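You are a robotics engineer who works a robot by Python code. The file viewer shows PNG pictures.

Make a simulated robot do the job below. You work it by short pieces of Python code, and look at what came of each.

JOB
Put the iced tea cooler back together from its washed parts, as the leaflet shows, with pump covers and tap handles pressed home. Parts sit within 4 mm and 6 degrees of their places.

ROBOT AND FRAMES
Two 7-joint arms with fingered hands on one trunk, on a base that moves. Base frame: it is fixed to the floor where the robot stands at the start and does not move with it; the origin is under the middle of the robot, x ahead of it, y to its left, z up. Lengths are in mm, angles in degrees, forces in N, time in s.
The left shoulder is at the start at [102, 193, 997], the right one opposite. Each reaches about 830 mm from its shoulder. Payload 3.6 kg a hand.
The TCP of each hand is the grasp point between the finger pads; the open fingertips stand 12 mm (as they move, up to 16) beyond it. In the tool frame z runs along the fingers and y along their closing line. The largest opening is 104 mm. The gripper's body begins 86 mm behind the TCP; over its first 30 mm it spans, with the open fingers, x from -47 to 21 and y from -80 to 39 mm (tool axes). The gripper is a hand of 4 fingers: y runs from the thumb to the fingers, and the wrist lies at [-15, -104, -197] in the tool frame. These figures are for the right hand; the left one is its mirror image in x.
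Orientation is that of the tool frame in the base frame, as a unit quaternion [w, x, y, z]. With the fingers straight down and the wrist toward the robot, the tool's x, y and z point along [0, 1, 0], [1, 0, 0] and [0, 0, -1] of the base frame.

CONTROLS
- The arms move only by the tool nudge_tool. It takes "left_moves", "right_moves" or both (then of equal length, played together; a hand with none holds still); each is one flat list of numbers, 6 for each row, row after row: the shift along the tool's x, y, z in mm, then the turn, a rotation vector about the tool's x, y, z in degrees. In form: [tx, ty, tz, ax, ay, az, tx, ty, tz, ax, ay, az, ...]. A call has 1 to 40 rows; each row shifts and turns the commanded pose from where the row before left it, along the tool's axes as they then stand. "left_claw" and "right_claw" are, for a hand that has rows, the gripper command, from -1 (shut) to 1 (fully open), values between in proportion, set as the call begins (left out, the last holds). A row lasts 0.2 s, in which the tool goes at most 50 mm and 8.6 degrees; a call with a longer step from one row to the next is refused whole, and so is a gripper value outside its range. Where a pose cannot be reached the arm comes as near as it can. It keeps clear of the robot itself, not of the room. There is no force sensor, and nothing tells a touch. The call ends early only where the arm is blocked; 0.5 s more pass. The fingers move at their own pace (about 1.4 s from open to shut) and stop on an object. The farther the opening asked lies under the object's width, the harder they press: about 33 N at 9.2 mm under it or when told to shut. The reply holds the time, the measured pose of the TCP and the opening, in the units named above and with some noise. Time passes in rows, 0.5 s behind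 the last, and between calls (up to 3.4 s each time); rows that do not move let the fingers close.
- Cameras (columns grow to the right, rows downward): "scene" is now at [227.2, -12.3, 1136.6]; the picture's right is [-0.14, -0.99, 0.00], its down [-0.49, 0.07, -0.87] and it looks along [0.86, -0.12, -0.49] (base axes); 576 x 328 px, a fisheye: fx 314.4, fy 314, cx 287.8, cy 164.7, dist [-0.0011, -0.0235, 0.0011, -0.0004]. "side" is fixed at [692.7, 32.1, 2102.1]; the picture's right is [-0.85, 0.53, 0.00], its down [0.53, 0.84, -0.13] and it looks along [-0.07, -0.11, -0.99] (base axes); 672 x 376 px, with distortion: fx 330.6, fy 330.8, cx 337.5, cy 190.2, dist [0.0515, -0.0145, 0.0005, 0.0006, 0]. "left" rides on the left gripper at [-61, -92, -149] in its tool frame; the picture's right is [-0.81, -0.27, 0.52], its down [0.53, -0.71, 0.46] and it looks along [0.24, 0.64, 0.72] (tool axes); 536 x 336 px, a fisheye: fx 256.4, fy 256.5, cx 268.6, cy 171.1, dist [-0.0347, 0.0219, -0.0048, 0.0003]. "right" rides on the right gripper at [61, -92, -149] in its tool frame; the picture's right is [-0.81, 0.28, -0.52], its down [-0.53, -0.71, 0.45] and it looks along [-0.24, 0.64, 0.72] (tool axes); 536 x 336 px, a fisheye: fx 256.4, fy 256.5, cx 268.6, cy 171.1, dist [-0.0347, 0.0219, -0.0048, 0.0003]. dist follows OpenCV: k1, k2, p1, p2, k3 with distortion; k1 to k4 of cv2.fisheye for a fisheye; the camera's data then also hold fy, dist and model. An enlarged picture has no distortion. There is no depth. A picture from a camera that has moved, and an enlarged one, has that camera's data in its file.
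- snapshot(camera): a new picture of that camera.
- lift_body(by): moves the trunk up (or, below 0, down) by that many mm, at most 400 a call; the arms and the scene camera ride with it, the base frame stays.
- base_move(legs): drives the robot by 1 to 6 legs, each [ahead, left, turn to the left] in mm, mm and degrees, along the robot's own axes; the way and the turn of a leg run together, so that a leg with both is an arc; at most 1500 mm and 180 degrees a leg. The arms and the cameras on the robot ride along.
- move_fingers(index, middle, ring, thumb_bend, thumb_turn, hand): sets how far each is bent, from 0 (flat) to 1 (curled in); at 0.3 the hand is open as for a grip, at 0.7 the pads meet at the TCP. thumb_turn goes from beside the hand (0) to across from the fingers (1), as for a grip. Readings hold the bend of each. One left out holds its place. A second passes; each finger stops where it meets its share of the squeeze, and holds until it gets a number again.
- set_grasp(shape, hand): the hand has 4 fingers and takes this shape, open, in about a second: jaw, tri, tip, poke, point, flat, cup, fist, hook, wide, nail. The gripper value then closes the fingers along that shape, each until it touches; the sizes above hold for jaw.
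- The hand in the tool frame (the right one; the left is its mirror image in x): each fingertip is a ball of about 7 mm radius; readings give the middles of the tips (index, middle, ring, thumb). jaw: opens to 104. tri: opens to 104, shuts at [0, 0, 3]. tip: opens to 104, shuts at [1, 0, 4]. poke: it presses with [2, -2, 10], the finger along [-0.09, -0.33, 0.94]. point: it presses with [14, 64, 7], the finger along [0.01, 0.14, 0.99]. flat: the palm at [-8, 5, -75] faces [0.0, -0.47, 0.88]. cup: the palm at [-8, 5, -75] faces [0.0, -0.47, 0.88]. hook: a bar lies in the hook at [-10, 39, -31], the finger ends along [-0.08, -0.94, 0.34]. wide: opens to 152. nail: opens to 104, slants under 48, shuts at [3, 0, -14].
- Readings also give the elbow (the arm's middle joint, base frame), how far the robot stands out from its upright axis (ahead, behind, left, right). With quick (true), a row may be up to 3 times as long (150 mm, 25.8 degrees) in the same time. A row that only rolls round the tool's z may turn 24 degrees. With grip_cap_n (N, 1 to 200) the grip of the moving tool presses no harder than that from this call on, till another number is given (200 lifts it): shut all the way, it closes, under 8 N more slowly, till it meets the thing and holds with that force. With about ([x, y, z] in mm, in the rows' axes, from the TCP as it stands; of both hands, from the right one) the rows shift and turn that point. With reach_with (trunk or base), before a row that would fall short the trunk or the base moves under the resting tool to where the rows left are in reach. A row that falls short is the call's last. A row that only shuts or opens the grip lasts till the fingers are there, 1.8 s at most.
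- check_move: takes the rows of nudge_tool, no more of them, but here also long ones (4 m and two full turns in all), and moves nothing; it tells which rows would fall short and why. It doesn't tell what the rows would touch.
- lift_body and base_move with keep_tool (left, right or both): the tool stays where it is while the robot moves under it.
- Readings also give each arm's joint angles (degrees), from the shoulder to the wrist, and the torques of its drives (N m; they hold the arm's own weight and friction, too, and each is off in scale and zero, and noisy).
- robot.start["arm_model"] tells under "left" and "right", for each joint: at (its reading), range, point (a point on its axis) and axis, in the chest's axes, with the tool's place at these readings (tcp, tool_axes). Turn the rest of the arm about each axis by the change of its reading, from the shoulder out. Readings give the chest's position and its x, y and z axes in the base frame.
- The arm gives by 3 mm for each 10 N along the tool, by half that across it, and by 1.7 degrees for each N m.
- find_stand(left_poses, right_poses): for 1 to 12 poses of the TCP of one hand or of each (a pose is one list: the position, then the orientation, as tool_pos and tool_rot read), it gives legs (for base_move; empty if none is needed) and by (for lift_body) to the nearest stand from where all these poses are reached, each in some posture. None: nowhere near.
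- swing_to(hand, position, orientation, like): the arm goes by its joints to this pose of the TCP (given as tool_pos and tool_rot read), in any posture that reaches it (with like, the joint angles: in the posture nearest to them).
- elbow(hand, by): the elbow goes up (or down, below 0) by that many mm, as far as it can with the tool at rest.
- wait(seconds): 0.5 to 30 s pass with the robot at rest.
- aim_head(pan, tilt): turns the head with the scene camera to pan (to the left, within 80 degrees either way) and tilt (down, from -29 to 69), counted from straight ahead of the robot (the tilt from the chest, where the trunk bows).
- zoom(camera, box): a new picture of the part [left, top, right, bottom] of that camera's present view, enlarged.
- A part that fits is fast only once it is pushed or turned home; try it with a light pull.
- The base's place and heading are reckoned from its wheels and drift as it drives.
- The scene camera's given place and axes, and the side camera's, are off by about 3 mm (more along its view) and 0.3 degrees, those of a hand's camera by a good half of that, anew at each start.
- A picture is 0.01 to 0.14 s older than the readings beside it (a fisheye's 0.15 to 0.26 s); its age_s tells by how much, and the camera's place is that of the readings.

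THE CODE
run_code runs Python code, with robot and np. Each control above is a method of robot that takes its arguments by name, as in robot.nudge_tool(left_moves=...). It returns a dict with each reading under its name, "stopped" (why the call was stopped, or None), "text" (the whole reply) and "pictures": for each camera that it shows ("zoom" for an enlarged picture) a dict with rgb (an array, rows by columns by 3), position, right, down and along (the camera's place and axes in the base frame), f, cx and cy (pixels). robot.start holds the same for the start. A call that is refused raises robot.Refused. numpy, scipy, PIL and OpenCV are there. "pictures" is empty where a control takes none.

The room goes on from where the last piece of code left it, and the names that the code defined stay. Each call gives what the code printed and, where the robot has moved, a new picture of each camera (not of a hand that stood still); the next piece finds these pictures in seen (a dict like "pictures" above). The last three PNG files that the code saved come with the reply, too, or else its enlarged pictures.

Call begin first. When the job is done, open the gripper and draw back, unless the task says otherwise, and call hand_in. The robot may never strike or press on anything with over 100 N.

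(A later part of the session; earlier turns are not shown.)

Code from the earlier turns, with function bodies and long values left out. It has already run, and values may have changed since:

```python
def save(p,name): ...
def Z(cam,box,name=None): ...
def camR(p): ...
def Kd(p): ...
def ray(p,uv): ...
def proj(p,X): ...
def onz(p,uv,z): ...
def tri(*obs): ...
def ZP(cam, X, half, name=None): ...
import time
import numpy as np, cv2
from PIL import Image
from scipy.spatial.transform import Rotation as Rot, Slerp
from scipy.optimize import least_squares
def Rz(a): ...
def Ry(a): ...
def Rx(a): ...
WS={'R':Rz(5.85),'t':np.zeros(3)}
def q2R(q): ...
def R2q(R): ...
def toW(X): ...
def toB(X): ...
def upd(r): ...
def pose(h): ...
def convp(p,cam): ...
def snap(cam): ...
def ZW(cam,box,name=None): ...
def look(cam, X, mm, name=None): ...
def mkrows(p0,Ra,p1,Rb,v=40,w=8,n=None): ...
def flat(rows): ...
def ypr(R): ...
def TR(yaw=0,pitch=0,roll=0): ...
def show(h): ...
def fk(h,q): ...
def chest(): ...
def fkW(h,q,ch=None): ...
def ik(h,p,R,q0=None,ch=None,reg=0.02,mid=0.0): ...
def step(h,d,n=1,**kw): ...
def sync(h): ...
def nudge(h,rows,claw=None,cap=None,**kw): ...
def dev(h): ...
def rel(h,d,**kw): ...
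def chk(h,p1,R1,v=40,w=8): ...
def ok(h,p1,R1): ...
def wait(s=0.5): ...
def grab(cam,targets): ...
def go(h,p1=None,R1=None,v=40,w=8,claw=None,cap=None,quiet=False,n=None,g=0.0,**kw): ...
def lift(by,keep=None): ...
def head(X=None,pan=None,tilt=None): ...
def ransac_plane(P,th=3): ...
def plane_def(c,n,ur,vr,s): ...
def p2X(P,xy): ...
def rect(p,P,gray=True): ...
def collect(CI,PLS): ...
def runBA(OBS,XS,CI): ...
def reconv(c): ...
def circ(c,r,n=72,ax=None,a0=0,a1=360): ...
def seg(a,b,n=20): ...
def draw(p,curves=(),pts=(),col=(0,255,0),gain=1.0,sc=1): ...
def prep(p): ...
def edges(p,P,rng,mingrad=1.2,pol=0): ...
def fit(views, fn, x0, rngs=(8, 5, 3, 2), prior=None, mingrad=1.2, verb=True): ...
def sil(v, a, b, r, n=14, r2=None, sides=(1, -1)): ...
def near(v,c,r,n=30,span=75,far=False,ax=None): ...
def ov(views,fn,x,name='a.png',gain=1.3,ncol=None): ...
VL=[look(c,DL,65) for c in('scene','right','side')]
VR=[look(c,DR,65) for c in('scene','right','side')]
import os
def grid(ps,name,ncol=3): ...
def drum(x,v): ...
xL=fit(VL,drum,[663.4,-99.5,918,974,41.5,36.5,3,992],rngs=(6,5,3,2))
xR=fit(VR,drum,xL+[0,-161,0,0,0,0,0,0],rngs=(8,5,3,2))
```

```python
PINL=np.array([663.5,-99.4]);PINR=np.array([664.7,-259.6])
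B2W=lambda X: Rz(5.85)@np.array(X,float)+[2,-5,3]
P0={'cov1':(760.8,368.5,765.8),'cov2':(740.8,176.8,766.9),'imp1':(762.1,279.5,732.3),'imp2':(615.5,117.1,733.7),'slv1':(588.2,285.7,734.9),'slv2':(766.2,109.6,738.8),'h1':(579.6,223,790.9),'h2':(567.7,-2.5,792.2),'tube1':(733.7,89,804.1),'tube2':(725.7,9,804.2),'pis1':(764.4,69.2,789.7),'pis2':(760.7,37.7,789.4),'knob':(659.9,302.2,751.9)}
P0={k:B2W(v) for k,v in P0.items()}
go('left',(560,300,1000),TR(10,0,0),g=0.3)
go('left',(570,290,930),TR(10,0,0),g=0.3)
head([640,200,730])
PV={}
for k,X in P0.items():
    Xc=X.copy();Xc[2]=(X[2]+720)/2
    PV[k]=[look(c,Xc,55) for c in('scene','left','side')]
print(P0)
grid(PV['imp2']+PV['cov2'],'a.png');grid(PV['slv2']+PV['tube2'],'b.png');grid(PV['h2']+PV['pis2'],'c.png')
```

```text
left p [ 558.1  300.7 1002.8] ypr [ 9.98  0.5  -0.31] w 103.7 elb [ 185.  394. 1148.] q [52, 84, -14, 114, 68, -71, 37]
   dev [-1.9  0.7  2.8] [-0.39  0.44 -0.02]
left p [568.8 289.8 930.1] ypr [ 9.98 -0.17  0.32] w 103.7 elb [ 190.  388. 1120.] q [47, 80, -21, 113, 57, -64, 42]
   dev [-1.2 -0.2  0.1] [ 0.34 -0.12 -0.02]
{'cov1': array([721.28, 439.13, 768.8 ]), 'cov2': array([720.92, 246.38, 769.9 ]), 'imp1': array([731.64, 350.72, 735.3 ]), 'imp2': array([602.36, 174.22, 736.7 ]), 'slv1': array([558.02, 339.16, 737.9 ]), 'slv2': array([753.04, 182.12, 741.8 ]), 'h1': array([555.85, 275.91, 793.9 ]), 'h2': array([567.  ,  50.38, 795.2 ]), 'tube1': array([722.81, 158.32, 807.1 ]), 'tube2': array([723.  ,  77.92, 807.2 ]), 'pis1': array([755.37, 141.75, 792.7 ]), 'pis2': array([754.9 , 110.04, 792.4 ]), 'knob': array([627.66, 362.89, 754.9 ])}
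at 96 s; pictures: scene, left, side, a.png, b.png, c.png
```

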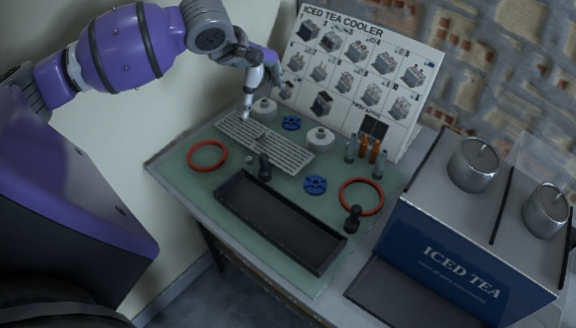

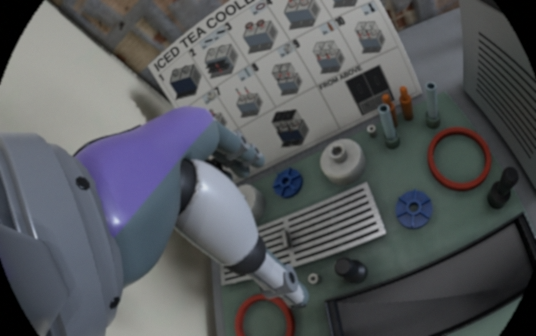

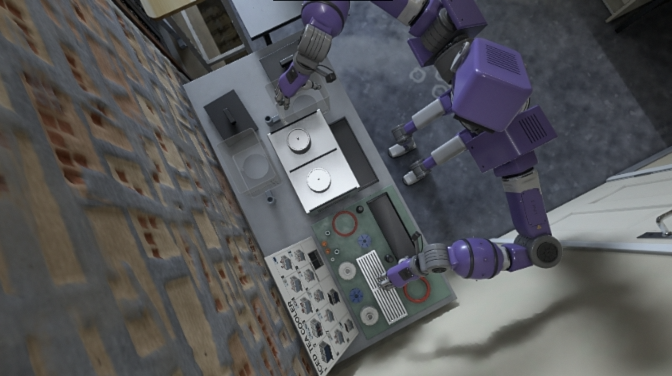

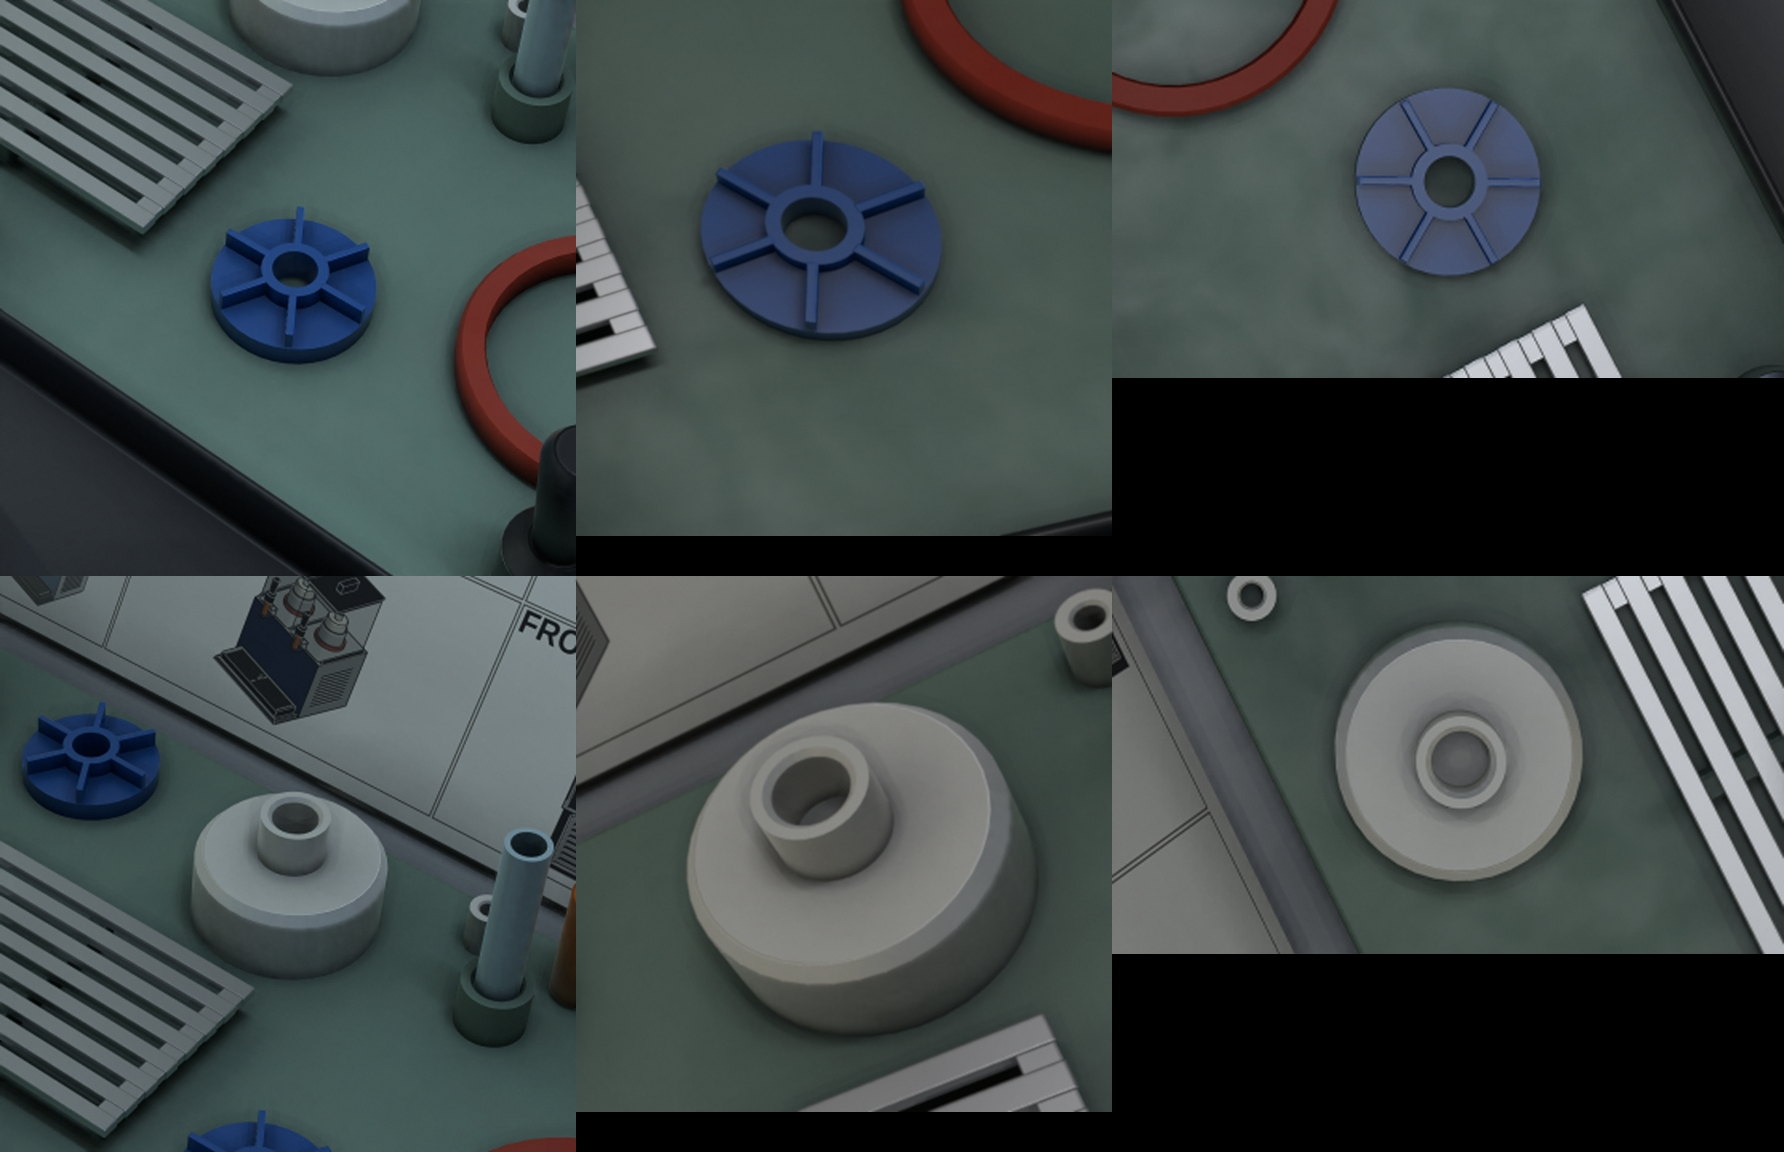

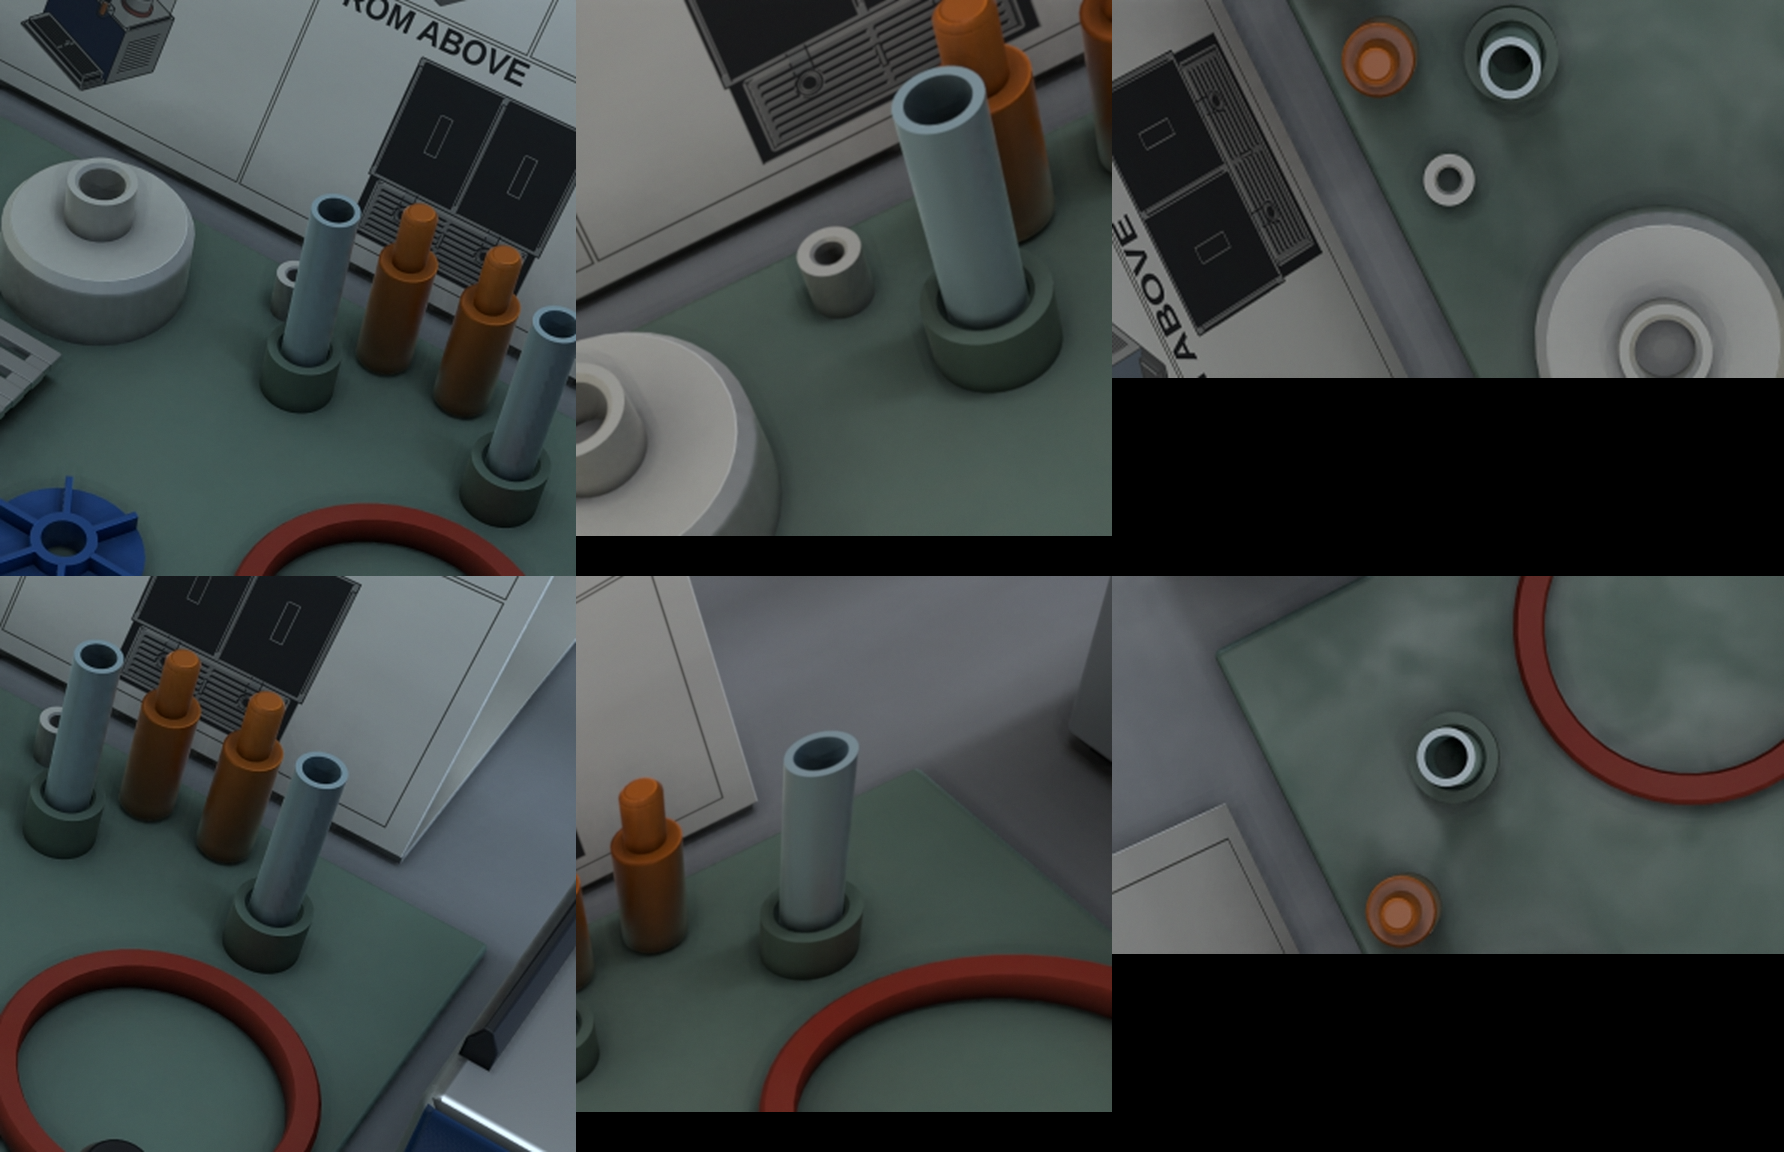

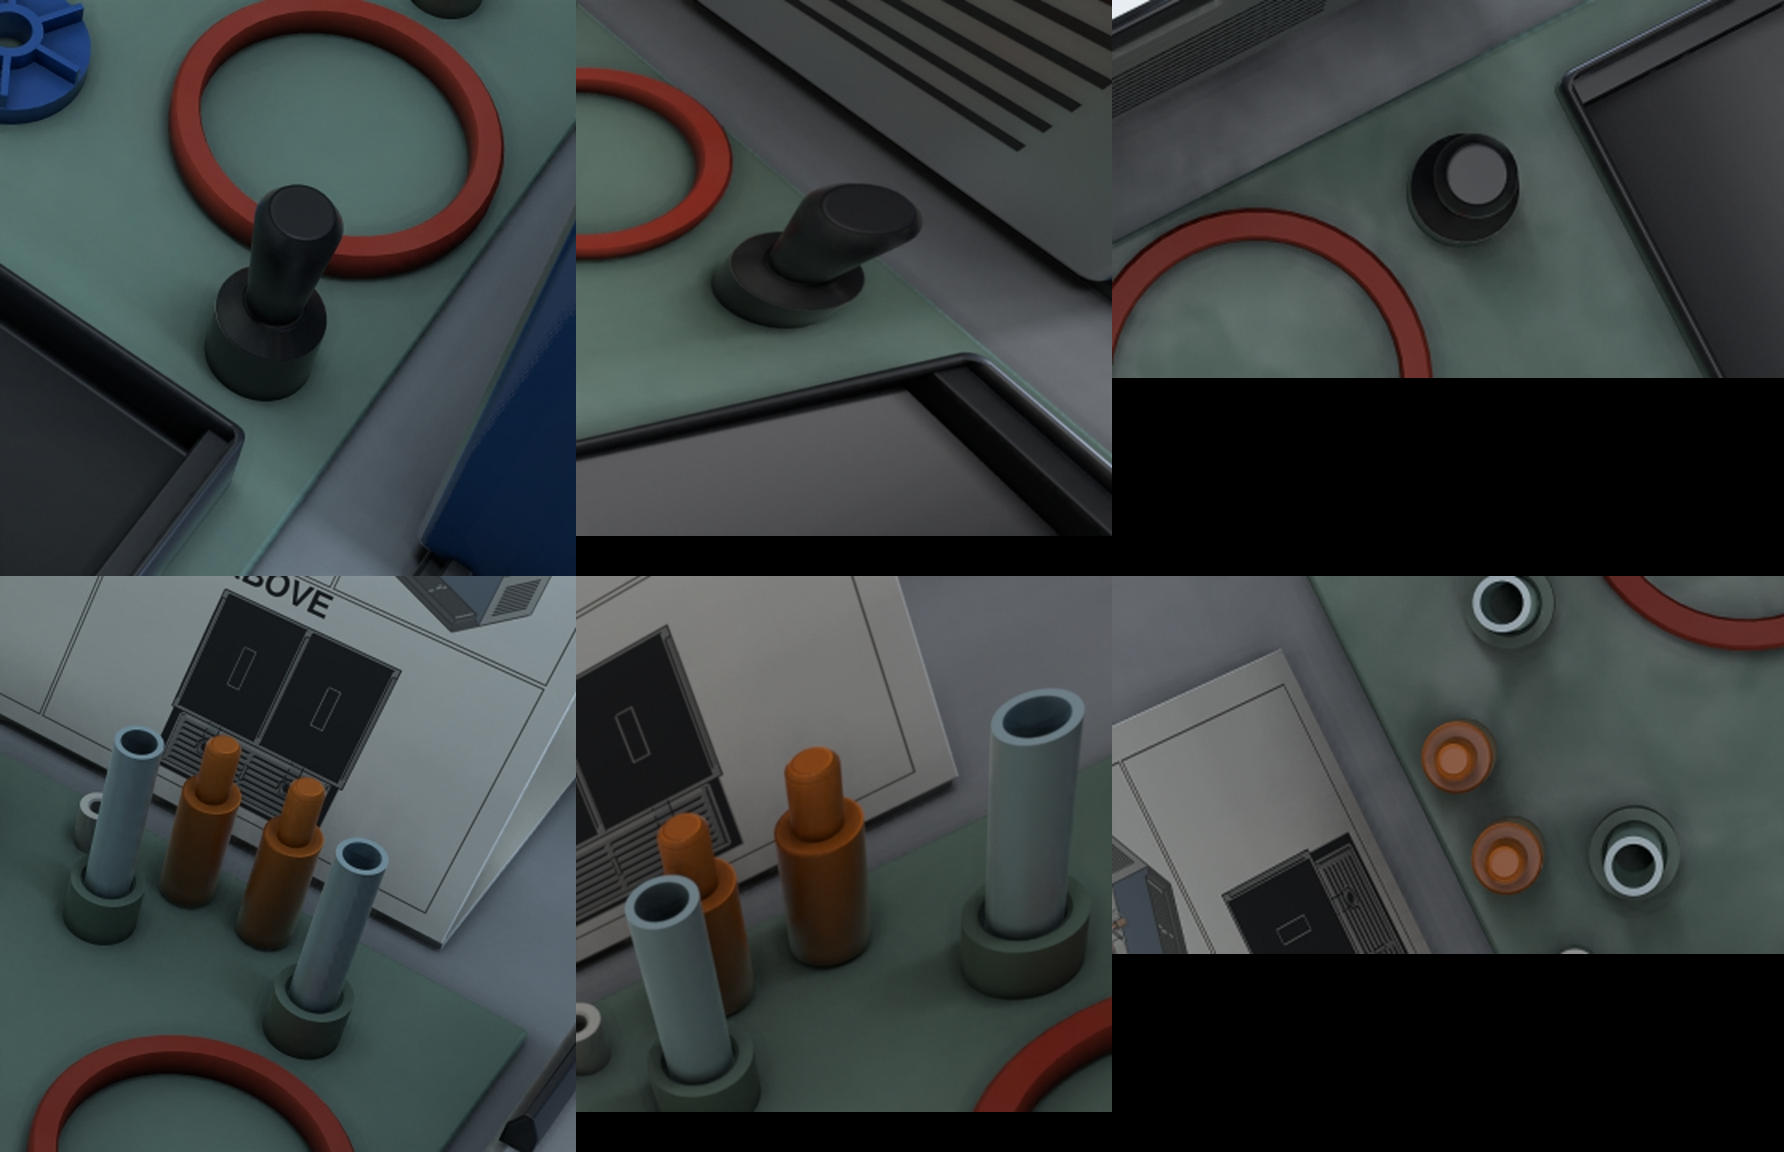

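```python
def T3(V,a,b,c): 
    return tri((V[0],a),(V[1],(b[0]-576,b[1])),(V[2],(c[0]-1112,c[1])))
def dn(p): return (p[0],p[1]-576)
print('imp2',T3(PV['imp2'],(295,266),(814,221),(1449,181)))
print('cov2',T3(PV['cov2'],dn((295,817)),dn((810,788)),dn((1461,761))))
print('slv2',tri((PV['slv2'][1],(829-576,251)),(PV['slv2'][2],(1449-1112,180))))
print('tube1',T3(PV['slv2'],(336,210),(939,99),(1510,68)))
print('tube2',T3(PV['tube2'],dn((322,770)),dn((821,753)),dn((1446,756))))
print('h2',T3(PV['h2'],(300,212),(870,207),(1476,173)))
print('pis2',T3(PV['pis2'],dn((307,787)),dn((812,760)),dn((1453,758))))
print('pis1',T3(PV['pis2'],dn((224,744)),dn((683,827)),dn((1503,861))))
print('matcorner',T3(PV['tube2'],dn((484,948)),dn((918,771)),dn((1220,655))))
lib6=r'''
from matplotlib.path import Path as MPath
'''
try:
    exec(lib6); print('mpl ok')
except Exception as e: print(e)
```

```text
imp2 (array([602.3, 171. , 742.7]), array([0.3, 0.7, 0.7]))
cov2 (array([717.5, 243. , 773. ]), array([0.2, 0.8, 0.9]))
slv2 (array([750.5, 178.5, 744.3]), array([0.8, 0.8]))
tube1 (array([720.2, 155.6, 811. ]), array([0.2, 0.8, 1. ]))
tube2 (array([721. ,  75.9, 811.1]), array([0.4, 0.4, 0.8]))
h2 (array([562.5,  48.7, 801.8]), array([0.7, 0.8, 0.6]))
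pis2 (array([752.2, 108.3, 796.9]), array([0.4, 0.6, 0.5]))
pis1 (array([752.2, 139.5, 796.7]), array([0.1, 0.8, 0.7]))
matcorner (array([769.6,  17.8, 725. ]), array([0.6, 0.8, 1.3]))
No module named 'matplotlib'
at 96 s; pictures: none, as the robot has not moved
```

```python
lib6=r'''
def inpoly(P,r,z):
    P=np.array(P,float); ins=np.zeros(r.shape,bool)
    for i in range(len(P)):
        (a,b),(c,d)=P[i],P[i-1]
        if b!=d: ins^=((b>z)!=(d>z))&(r<(c-a)*(z-b)/(d-b)+a)
    return ins
def axR(tx,ty): return Rot.from_rotvec([tx,ty,0],degrees=True).as_matrix()
def revcurves(v,prof,base,Rm=np.eye(3),n=60,skip=()):
    # circles at the profile's corners and silhouettes of its outer sides
    out=[]; base=np.array(base,float)
    for k,(r,z) in enumerate(prof):
        if r>0.5 and k not in skip: out.append(circ([0,0,z],r,n if r>10 else n//2+6)@Rm.T+base)
    for k in range(len(prof)):
        (r0,z0),(r1,z1)=prof[k-1],prof[k]
        if (k,) in skip: continue
        if k>0 and z1-z0>6 and abs(r1-r0)<0.4*(z1-z0) and r0>0.5:
            out+=sil(v,Rm@[0,0,z0+1]+base,Rm@[0,0,z1-1]+base,r0+(r1-r0)/(z1-z0),14,r2=r1-(r1-r0)/(z1-z0))
    return out
def revvis(v,prof,base,Rm,P):
    L=(P-base)@Rm; o=(v['position']-base)@Rm; d=o-L; d/=np.linalg.norm(d,axis=1)[:,None]
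    s=np.r_[np.arange(0.8,10,0.7),np.arange(10,140,1.5)]; Q=L[:,None]+s[None,:,None]*d[:,None]
    return ~inpoly(prof,np.hypot(Q[...,0],Q[...,1])+0.05,Q[...,2]).any(1)
def fit2(views,fn,x0,rngs=(6,4,3,2),prior=None,mingrad=1.0,verb=True,voff=0.0):
    # fn(x,view,vis) -> list of (polyline, mask or None); voff: sd of a free shift of each camera
    x=np.r_[np.array(x0,float),np.zeros(3*len(views) if voff else 0)]; x0=x.copy(); n=len(x)-(3*len(views) if voff else 0)
    pr=np.r_[np.array(prior,float) if prior is not None else np.full(n,20.),np.concatenate([[voff*(0.3 if v['cam']=='scene' else 1)]*3 for v in views]) if voff else []]
    sh=lambda y,k: (y[n+3*k:n+3*k+3] if voff else 0)
    for rng in rngs:
        E=[]
        for k,v in enumerate(views):
            Ev=[]
            for P,m in fn(x[:n],v,True):
                e,nn,o=edges(v,P-sh(x,k),rng,mingrad)
                if 'mask' in v:
                    u=np.clip(np.round(e).astype(int),0,[v['mask'].shape[1]-1,v['mask'].shape[0]-1]); o&=v['mask'][u[:,1],u[:,0]]
                Ev.append((e,nn,o&m if m is not None else o,m.sum() if m is not None else len(o)))
            E.append(Ev)
        def rv(y,k):
            C=fn(y[:n],views[k],False); P=np.concatenate([c[0] for c in C]); e=np.concatenate([a[0] for a in E[k]]); nn=np.concatenate([a[1] for a in E[k]]); o=np.concatenate([a[2] for a in E[k]])
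            return ((proj(views[k],P-sh(y,k))-e)*nn).sum(1)[o]
        fs=max(0.7,rng/4)
        def res(y):
            r=np.concatenate([rv(y,k) for k in range(len(views))]); r=np.sign(r)*fs*np.sqrt(np.log1p((r/fs)**2))
            return np.r_[r,2*(y-x0)/pr]
        x=least_squares(res,x,diff_step=None,x_scale=1.0,max_nfev=15).x
    if verb: print('fit',x[:n].round(2),['%s %d/%d'%(v['cam'],(abs(rv(x,k))<1).sum(),sum(a[3] for a in E[k])) for k,v in enumerate(views)],x[n:].round(1))
    for k,v in enumerate(views): v['sh']=sh(x,k)
    return x[:n]
def revfn(pf,tilt=False,skip=()):
    def fn(x,v,vis):
        base=np.array(x[:3],float); Rm=axR(x[3],x[4]) if tilt else np.eye(3); prof=pf(x[5:] if tilt else x[3:]) if callable(pf) else pf
        return [(P,revvis(v,prof,base,Rm,P) if vis else None) for P in revcurves(v,prof,base,Rm,skip=skip)]
    return fn
def ovi(views,fn,x,gain=1.3,sc=1):
    return [draw(v,[(P[m] if m is not None else P)-v.get('sh',0) for P,m in fn(x,v,True) if m is None or m.sum()>1],gain=gain,sc=sc) for v in views]
'''
open('lib6.py','w').write(lib6); exec(lib6)
pf_imp=lambda d:[(d[3],0),(d[0],0),(d[0],d[1]),(d[2],d[1]),(d[2],d[4]),(d[3],d[4])]
pf_cov=lambda d:[(0,0),(d[0],0),(d[0],d[1]-d[2]),(d[0]-d[2],d[1]),(d[3],d[1]),(d[3],d[4]),(d[5]+1.5,d[4]),(d[5],d[4]-1.5),(d[5],d[1]),(0,d[1])]
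pf_slv=lambda d:[(d[1],0),(d[0],0),(d[0],d[2]),(d[1]+1,d[2]),(d[1],d[2]-1)]
pf_tube=lambda d:[(d[1],0),(d[0],0),(d[0],d[2]),(d[1],d[2])]
pf_pis=lambda d:[(0,0),(d[0]-1.5,0),(d[0],1.5),(d[0],d[1]-1),(d[0]-1,d[1]),(d[2],d[1]),(d[2],d[3]-2),(d[2]-1.5,d[3]),(0,d[3])]
pf_h=lambda d:[(0,0),(d[0],0),(d[0],d[1]),(d[2],d[3]),(d[4],d[5]),(d[6],d[7]),(0,d[7])]
out=[]
f=revfn(pf_imp);x=fit2(PV['imp2'],f,[602.3,171,725,27.5,9,11.5,7.8,17],voff=.7);out+=ovi(PV['imp2'],f,x);xi=x
f=revfn(pf_cov);x=fit2(PV['cov2'],f,[717.5,243,725,35.5,32,3,13,48,8.5],voff=.7,rngs=(8,6,4,3,2));out+=ovi(PV['cov2'],f,x);xc=x
grid(out,'a.png');out=[]
f=revfn(pf_slv);x=fit2(PV['slv2'][1:],f,[750.5,178.5,725,7.5,3.5,19.5],voff=.7,prior=[5,5,.3,5,5,5]);out+=ovi(PV['slv2'],f,x);xs=x
f=revfn(pf_pis);x=fit2(PV['pis2'],f,[752.2,108.3,725,10.5,51,6,72],voff=.7,prior=[5,5,.3,5,5,5,5]);out+=ovi(PV['pis2'],f,x);xp=x
grid(out,'b.png');out=[]
f=revfn(pf_h);x=fit2(PV['h2'],f,[562.5,48.7,725,16.5,22,9,28,12.5,72,9,77],voff=.7,prior=[5,5,.3]+[5]*8);out+=ovi(PV['h2'],f,x,2.5);xh=x
f=revfn(pf_tube,tilt=True,skip=(0,1));x=fit2(PV['tube2'],f,[721,75.9,725,0,0,8.3,6,86],voff=.7,prior=[5,5,.01,3,3,5,5,5]);out+=ovi(PV['tube2'],f,x);xt=x
grid(out,'c.png')
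```

```text
fit [602.21 171.16 725.88  26.88   7.9   10.91   7.4   14.94] ['scene 228/283', 'left 224/284', 'side 198/279'] [ 0.   0.   0.  -0.3  0.5 -0.2  0.1 -0.9 -0. ]
Traceback (most recent call last):
  File "code24", line 68, in <module>
    f=revfn(pf_cov);x=fit2(PV['cov2'],f,[717.5,243,725,35.5,32,3,13,48,8.5],voff=.7,rngs=(8,6,4,3,2));out+=ovi(PV['cov2'],f,x);xc=x
                      ~~~~^^^^^^^^^^^^^^^^^^^^^^^^^^^^^^^^^^^^^^^^^^^^^^^^^^^^^^^^^^^^^^^^^^^^^^^^^^^
ValueError: operands could not be broadcast together with shapes (488,2) (464,2)
at 96 s; pictures: none, as the robot has not moved
```

```python
lib6=lib6.replace("n if r>10 else n//2+6","n").replace("n=60,skip","n=54,skip").replace("z1-z0>6 and","z1-z0>5 and")
open('lib6.py','w').write(lib6); exec(lib6)
f=revfn(pf_cov);x=fit2(PV['cov2'],f,[717.5,243,725.5,35.5,32,3,13,47.5,8.5],voff=.7,rngs=(8,6,4,3,2));out+=ovi(PV['cov2'],f,x);xc=x
grid(out,'a.png');out=[]
f=revfn(pf_slv);x=fit2(PV['slv2'][1:],f,[750.5,178.5,725.7,7.5,3.5,18.5],voff=.7,prior=[5,5,.1,5,5,5]);out+=ovi(PV['slv2'],f,x);xs=x
f=revfn(pf_pis);x=fit2(PV['pis2'],f,[752.2,108.3,725.7,10.5,51,6,71],voff=.7,prior=[5,5,.1,5,5,5,5]);out+=ovi(PV['pis2'],f,x);xp=x
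grid(out,'b.png');out=[]
f=revfn(pf_h);x=fit2(PV['h2'],f,[562.5,48.7,725.7,16.5,22,9,26,12.5,72,9,76],voff=.7,prior=[5,5,.1]+[3]*8);out+=ovi(PV['h2'],f,x,2.5);xh=x
f=revfn(pf_tube,tilt=True,skip=(0,1));x=fit2(PV['tube2'],f,[721,75.9,725.7,0,0,8.3,6,85.3],voff=.7,prior=[5,5,.01,3,3,5,5,5]);out+=ovi(PV['tube2'],f,x);xt=x
grid(out,'c.png')
```

```text
fit [717.49 243.05 725.78  34.89  29.85   3.04  12.45  47.99   8.32] ['scene 263/360', 'left 275/392', 'side 300/394'] [ 0.   0.   0.  -0.   0.7 -0.1 -0.1 -0.8 -0. ]
fit [750.79 178.44 725.7    6.99   3.26  18.06] ['left 160/218', 'side 116/227'] [-0.1  0.7 -0.1  0.1 -0.7 -0. ]
fit [751.73 107.95 725.68   9.93  49.83   5.94  72.01] ['scene 139/291', 'left 142/290', 'side 78/325'] [ 0.1  0.1  0.1 -0.1 -0.2  0.  -0.5 -0.5 -0. ]
fit [562.64  48.53 725.7   15.74  23.47   8.4   26.71  11.95  69.72   8.58  75.63] ['scene 122/221', 'left 114/222', 'side 133/217'] [ 0.   0.   0.  -0.4  0.3 -0.1  0.  -0.8  0. ]
fit [721.42  76.   725.7    0.12  -0.08   7.97   5.87  84.98] ['scene 122/136', 'left 122/136', 'side 125/136'] [ 0.   0.   0.  -0.1  0.4 -0.2  0.1 -0.9 -0. ]
at 96 s; pictures: a.png, b.png, c.png
```

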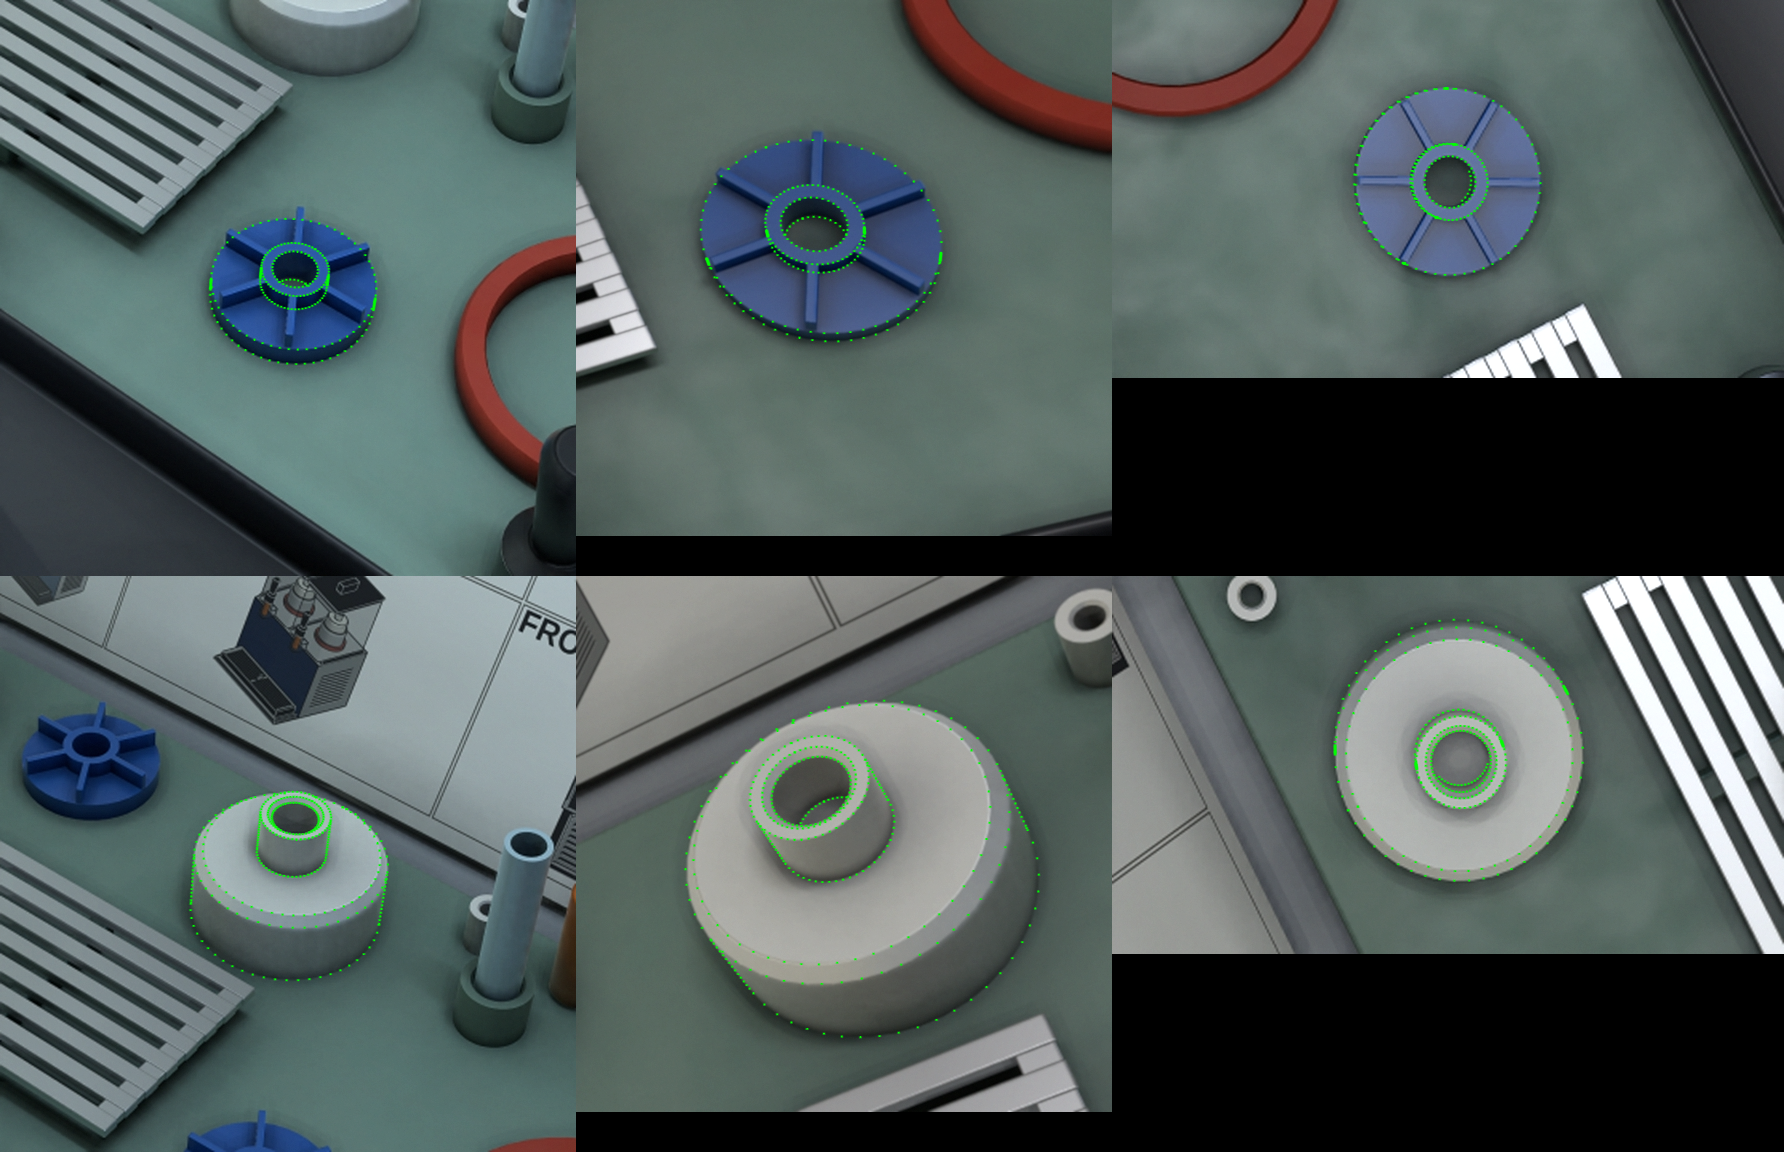

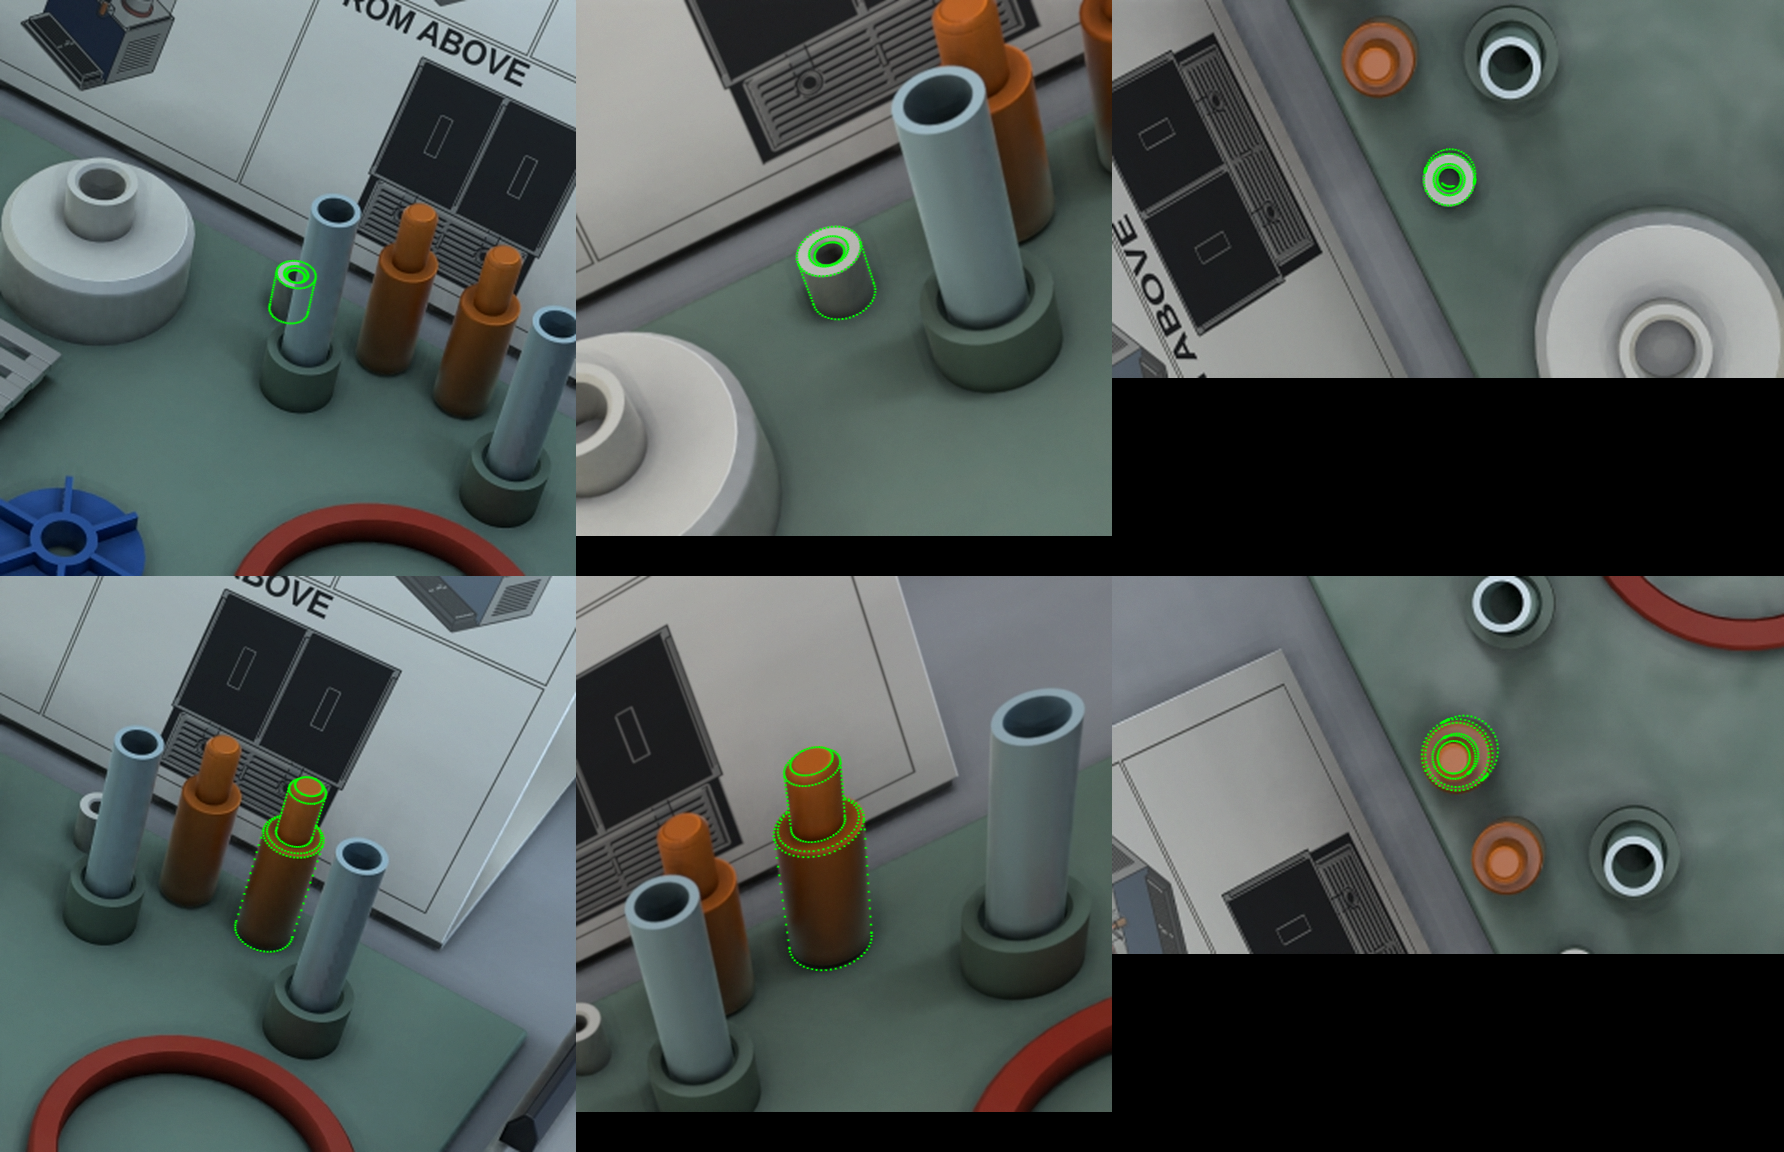

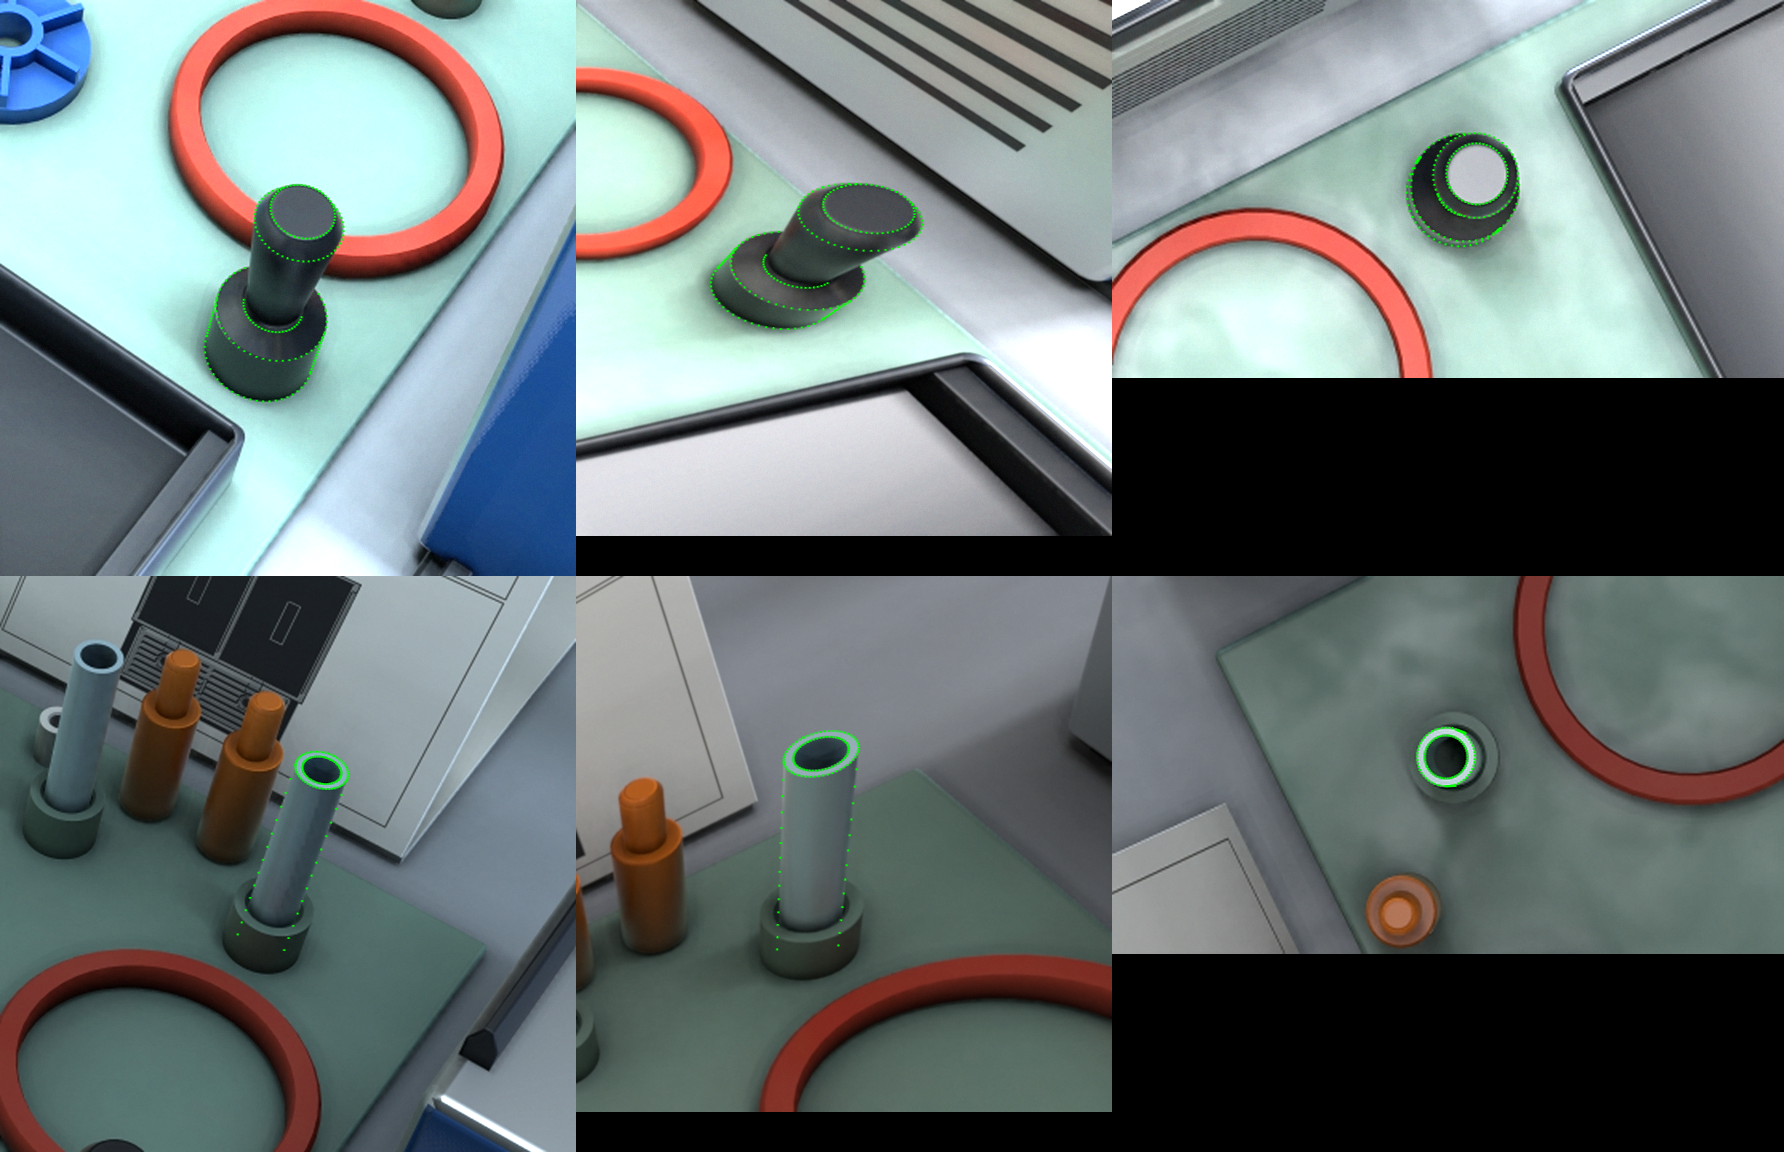

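```python
WS['t']=np.array([0.0,-0.85,0.])
PROF={'imp':pf_imp([27,8,11,7.4,15]),'cov':pf_cov([35,30,3,12.5,48,8.4]),'slv':pf_slv([7,3.3,18]),'pis':[(0,0),(8,0),(10,3),(10,49),(9,50),(6,50),(6,69.5),(4,72),(0,72)],'h':pf_h([15.9,23.5,8.4,26.7,12,69.7,8.6,75.8]),'tube':pf_tube([8,6,85])}
ZM=725.7
POS={'imp2':(602.2,171.2),'cov2':(717.5,243.05),'slv2':(750.8,178.4),'pis2':(751.9,108.0),'h2':(562.6,48.5),'tube2':(721.4,76.0)}
out=[]
go('left',(520,200,1050),TR(0,-10,0),g=0.3); wait()
for k,t,g in [('cov1','cov',(717.8,435.8)),('imp1','imp',(731,347.5)),('slv1','slv',(555.5,336)),('h1','h',(552,273.5)),('tube1','tube',(720.2,155.6)),('pis1','pis',(752.2,139.5))]:
    X=np.array([g[0],g[1],ZM+20]); V=[look('scene',X,50),look('side',X,50)]
    f=revfn(PROF[t],skip=(0,1) if t=='tube' else ()); x=fit2(V,f,[g[0],g[1],ZM],rngs=(12,8,6,4,3,2),prior=[5,5,.1],voff=.5); POS[k]=tuple(x[:2].round(1)); out+=[cv2.resize(i,None,fx=.7,fy=.7) for i in ovi(V,f,x,1.6)]
grid(out,'a.png',4)
RV1=[look('scene',[520,440,730],75),look('side',[520,440,730],75)];RV2=[look('scene',[640,80,730],75),look('side',[640,80,730],75)]
grid(RV1+RV2,'b.png',2)
```

```text
left p [ 519.2  198.9 1051.6] ypr [ 0.23 -9.99  0.08] w 103.7 elb [ 156.  392. 1222.] q [50, 98, -13, 137, 65, -59, 55]
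   dev [-0.8 -1.1  1.6] [0.08 0.01 0.24]
fit [716.72 432.49 725.68] ['scene 240/349', 'side 31/400'] [ 0.   0.1  0.1 -0.1 -0.6 -0.1]
fit [729.76 346.7  725.69] ['scene 206/273', 'side 233/292'] [-0.   0.   0.   0.  -0.   0.1]
fit [556.04 332.87 725.7 ] ['scene 138/216', 'side 14/238'] [-0.   0.   0.   0.3 -0.3 -0.1]
fit [548.68 274.85 725.68] ['scene 67/234', 'side 35/223'] [ 0.1 -0.1  0.  -1.1  0.7  0.2]
fit [720.35 155.6  725.7 ] ['scene 99/136', 'side 104/136'] [-0.   0.  -0.   0.1 -0.   0. ]
fit [751.62 139.21 725.68] ['scene 101/306', 'side 161/325'] [ 0.   0.   0.1 -0.5 -0.2 -0. ]
at 98 s; pictures: scene, left, side, a.png, b.png
```

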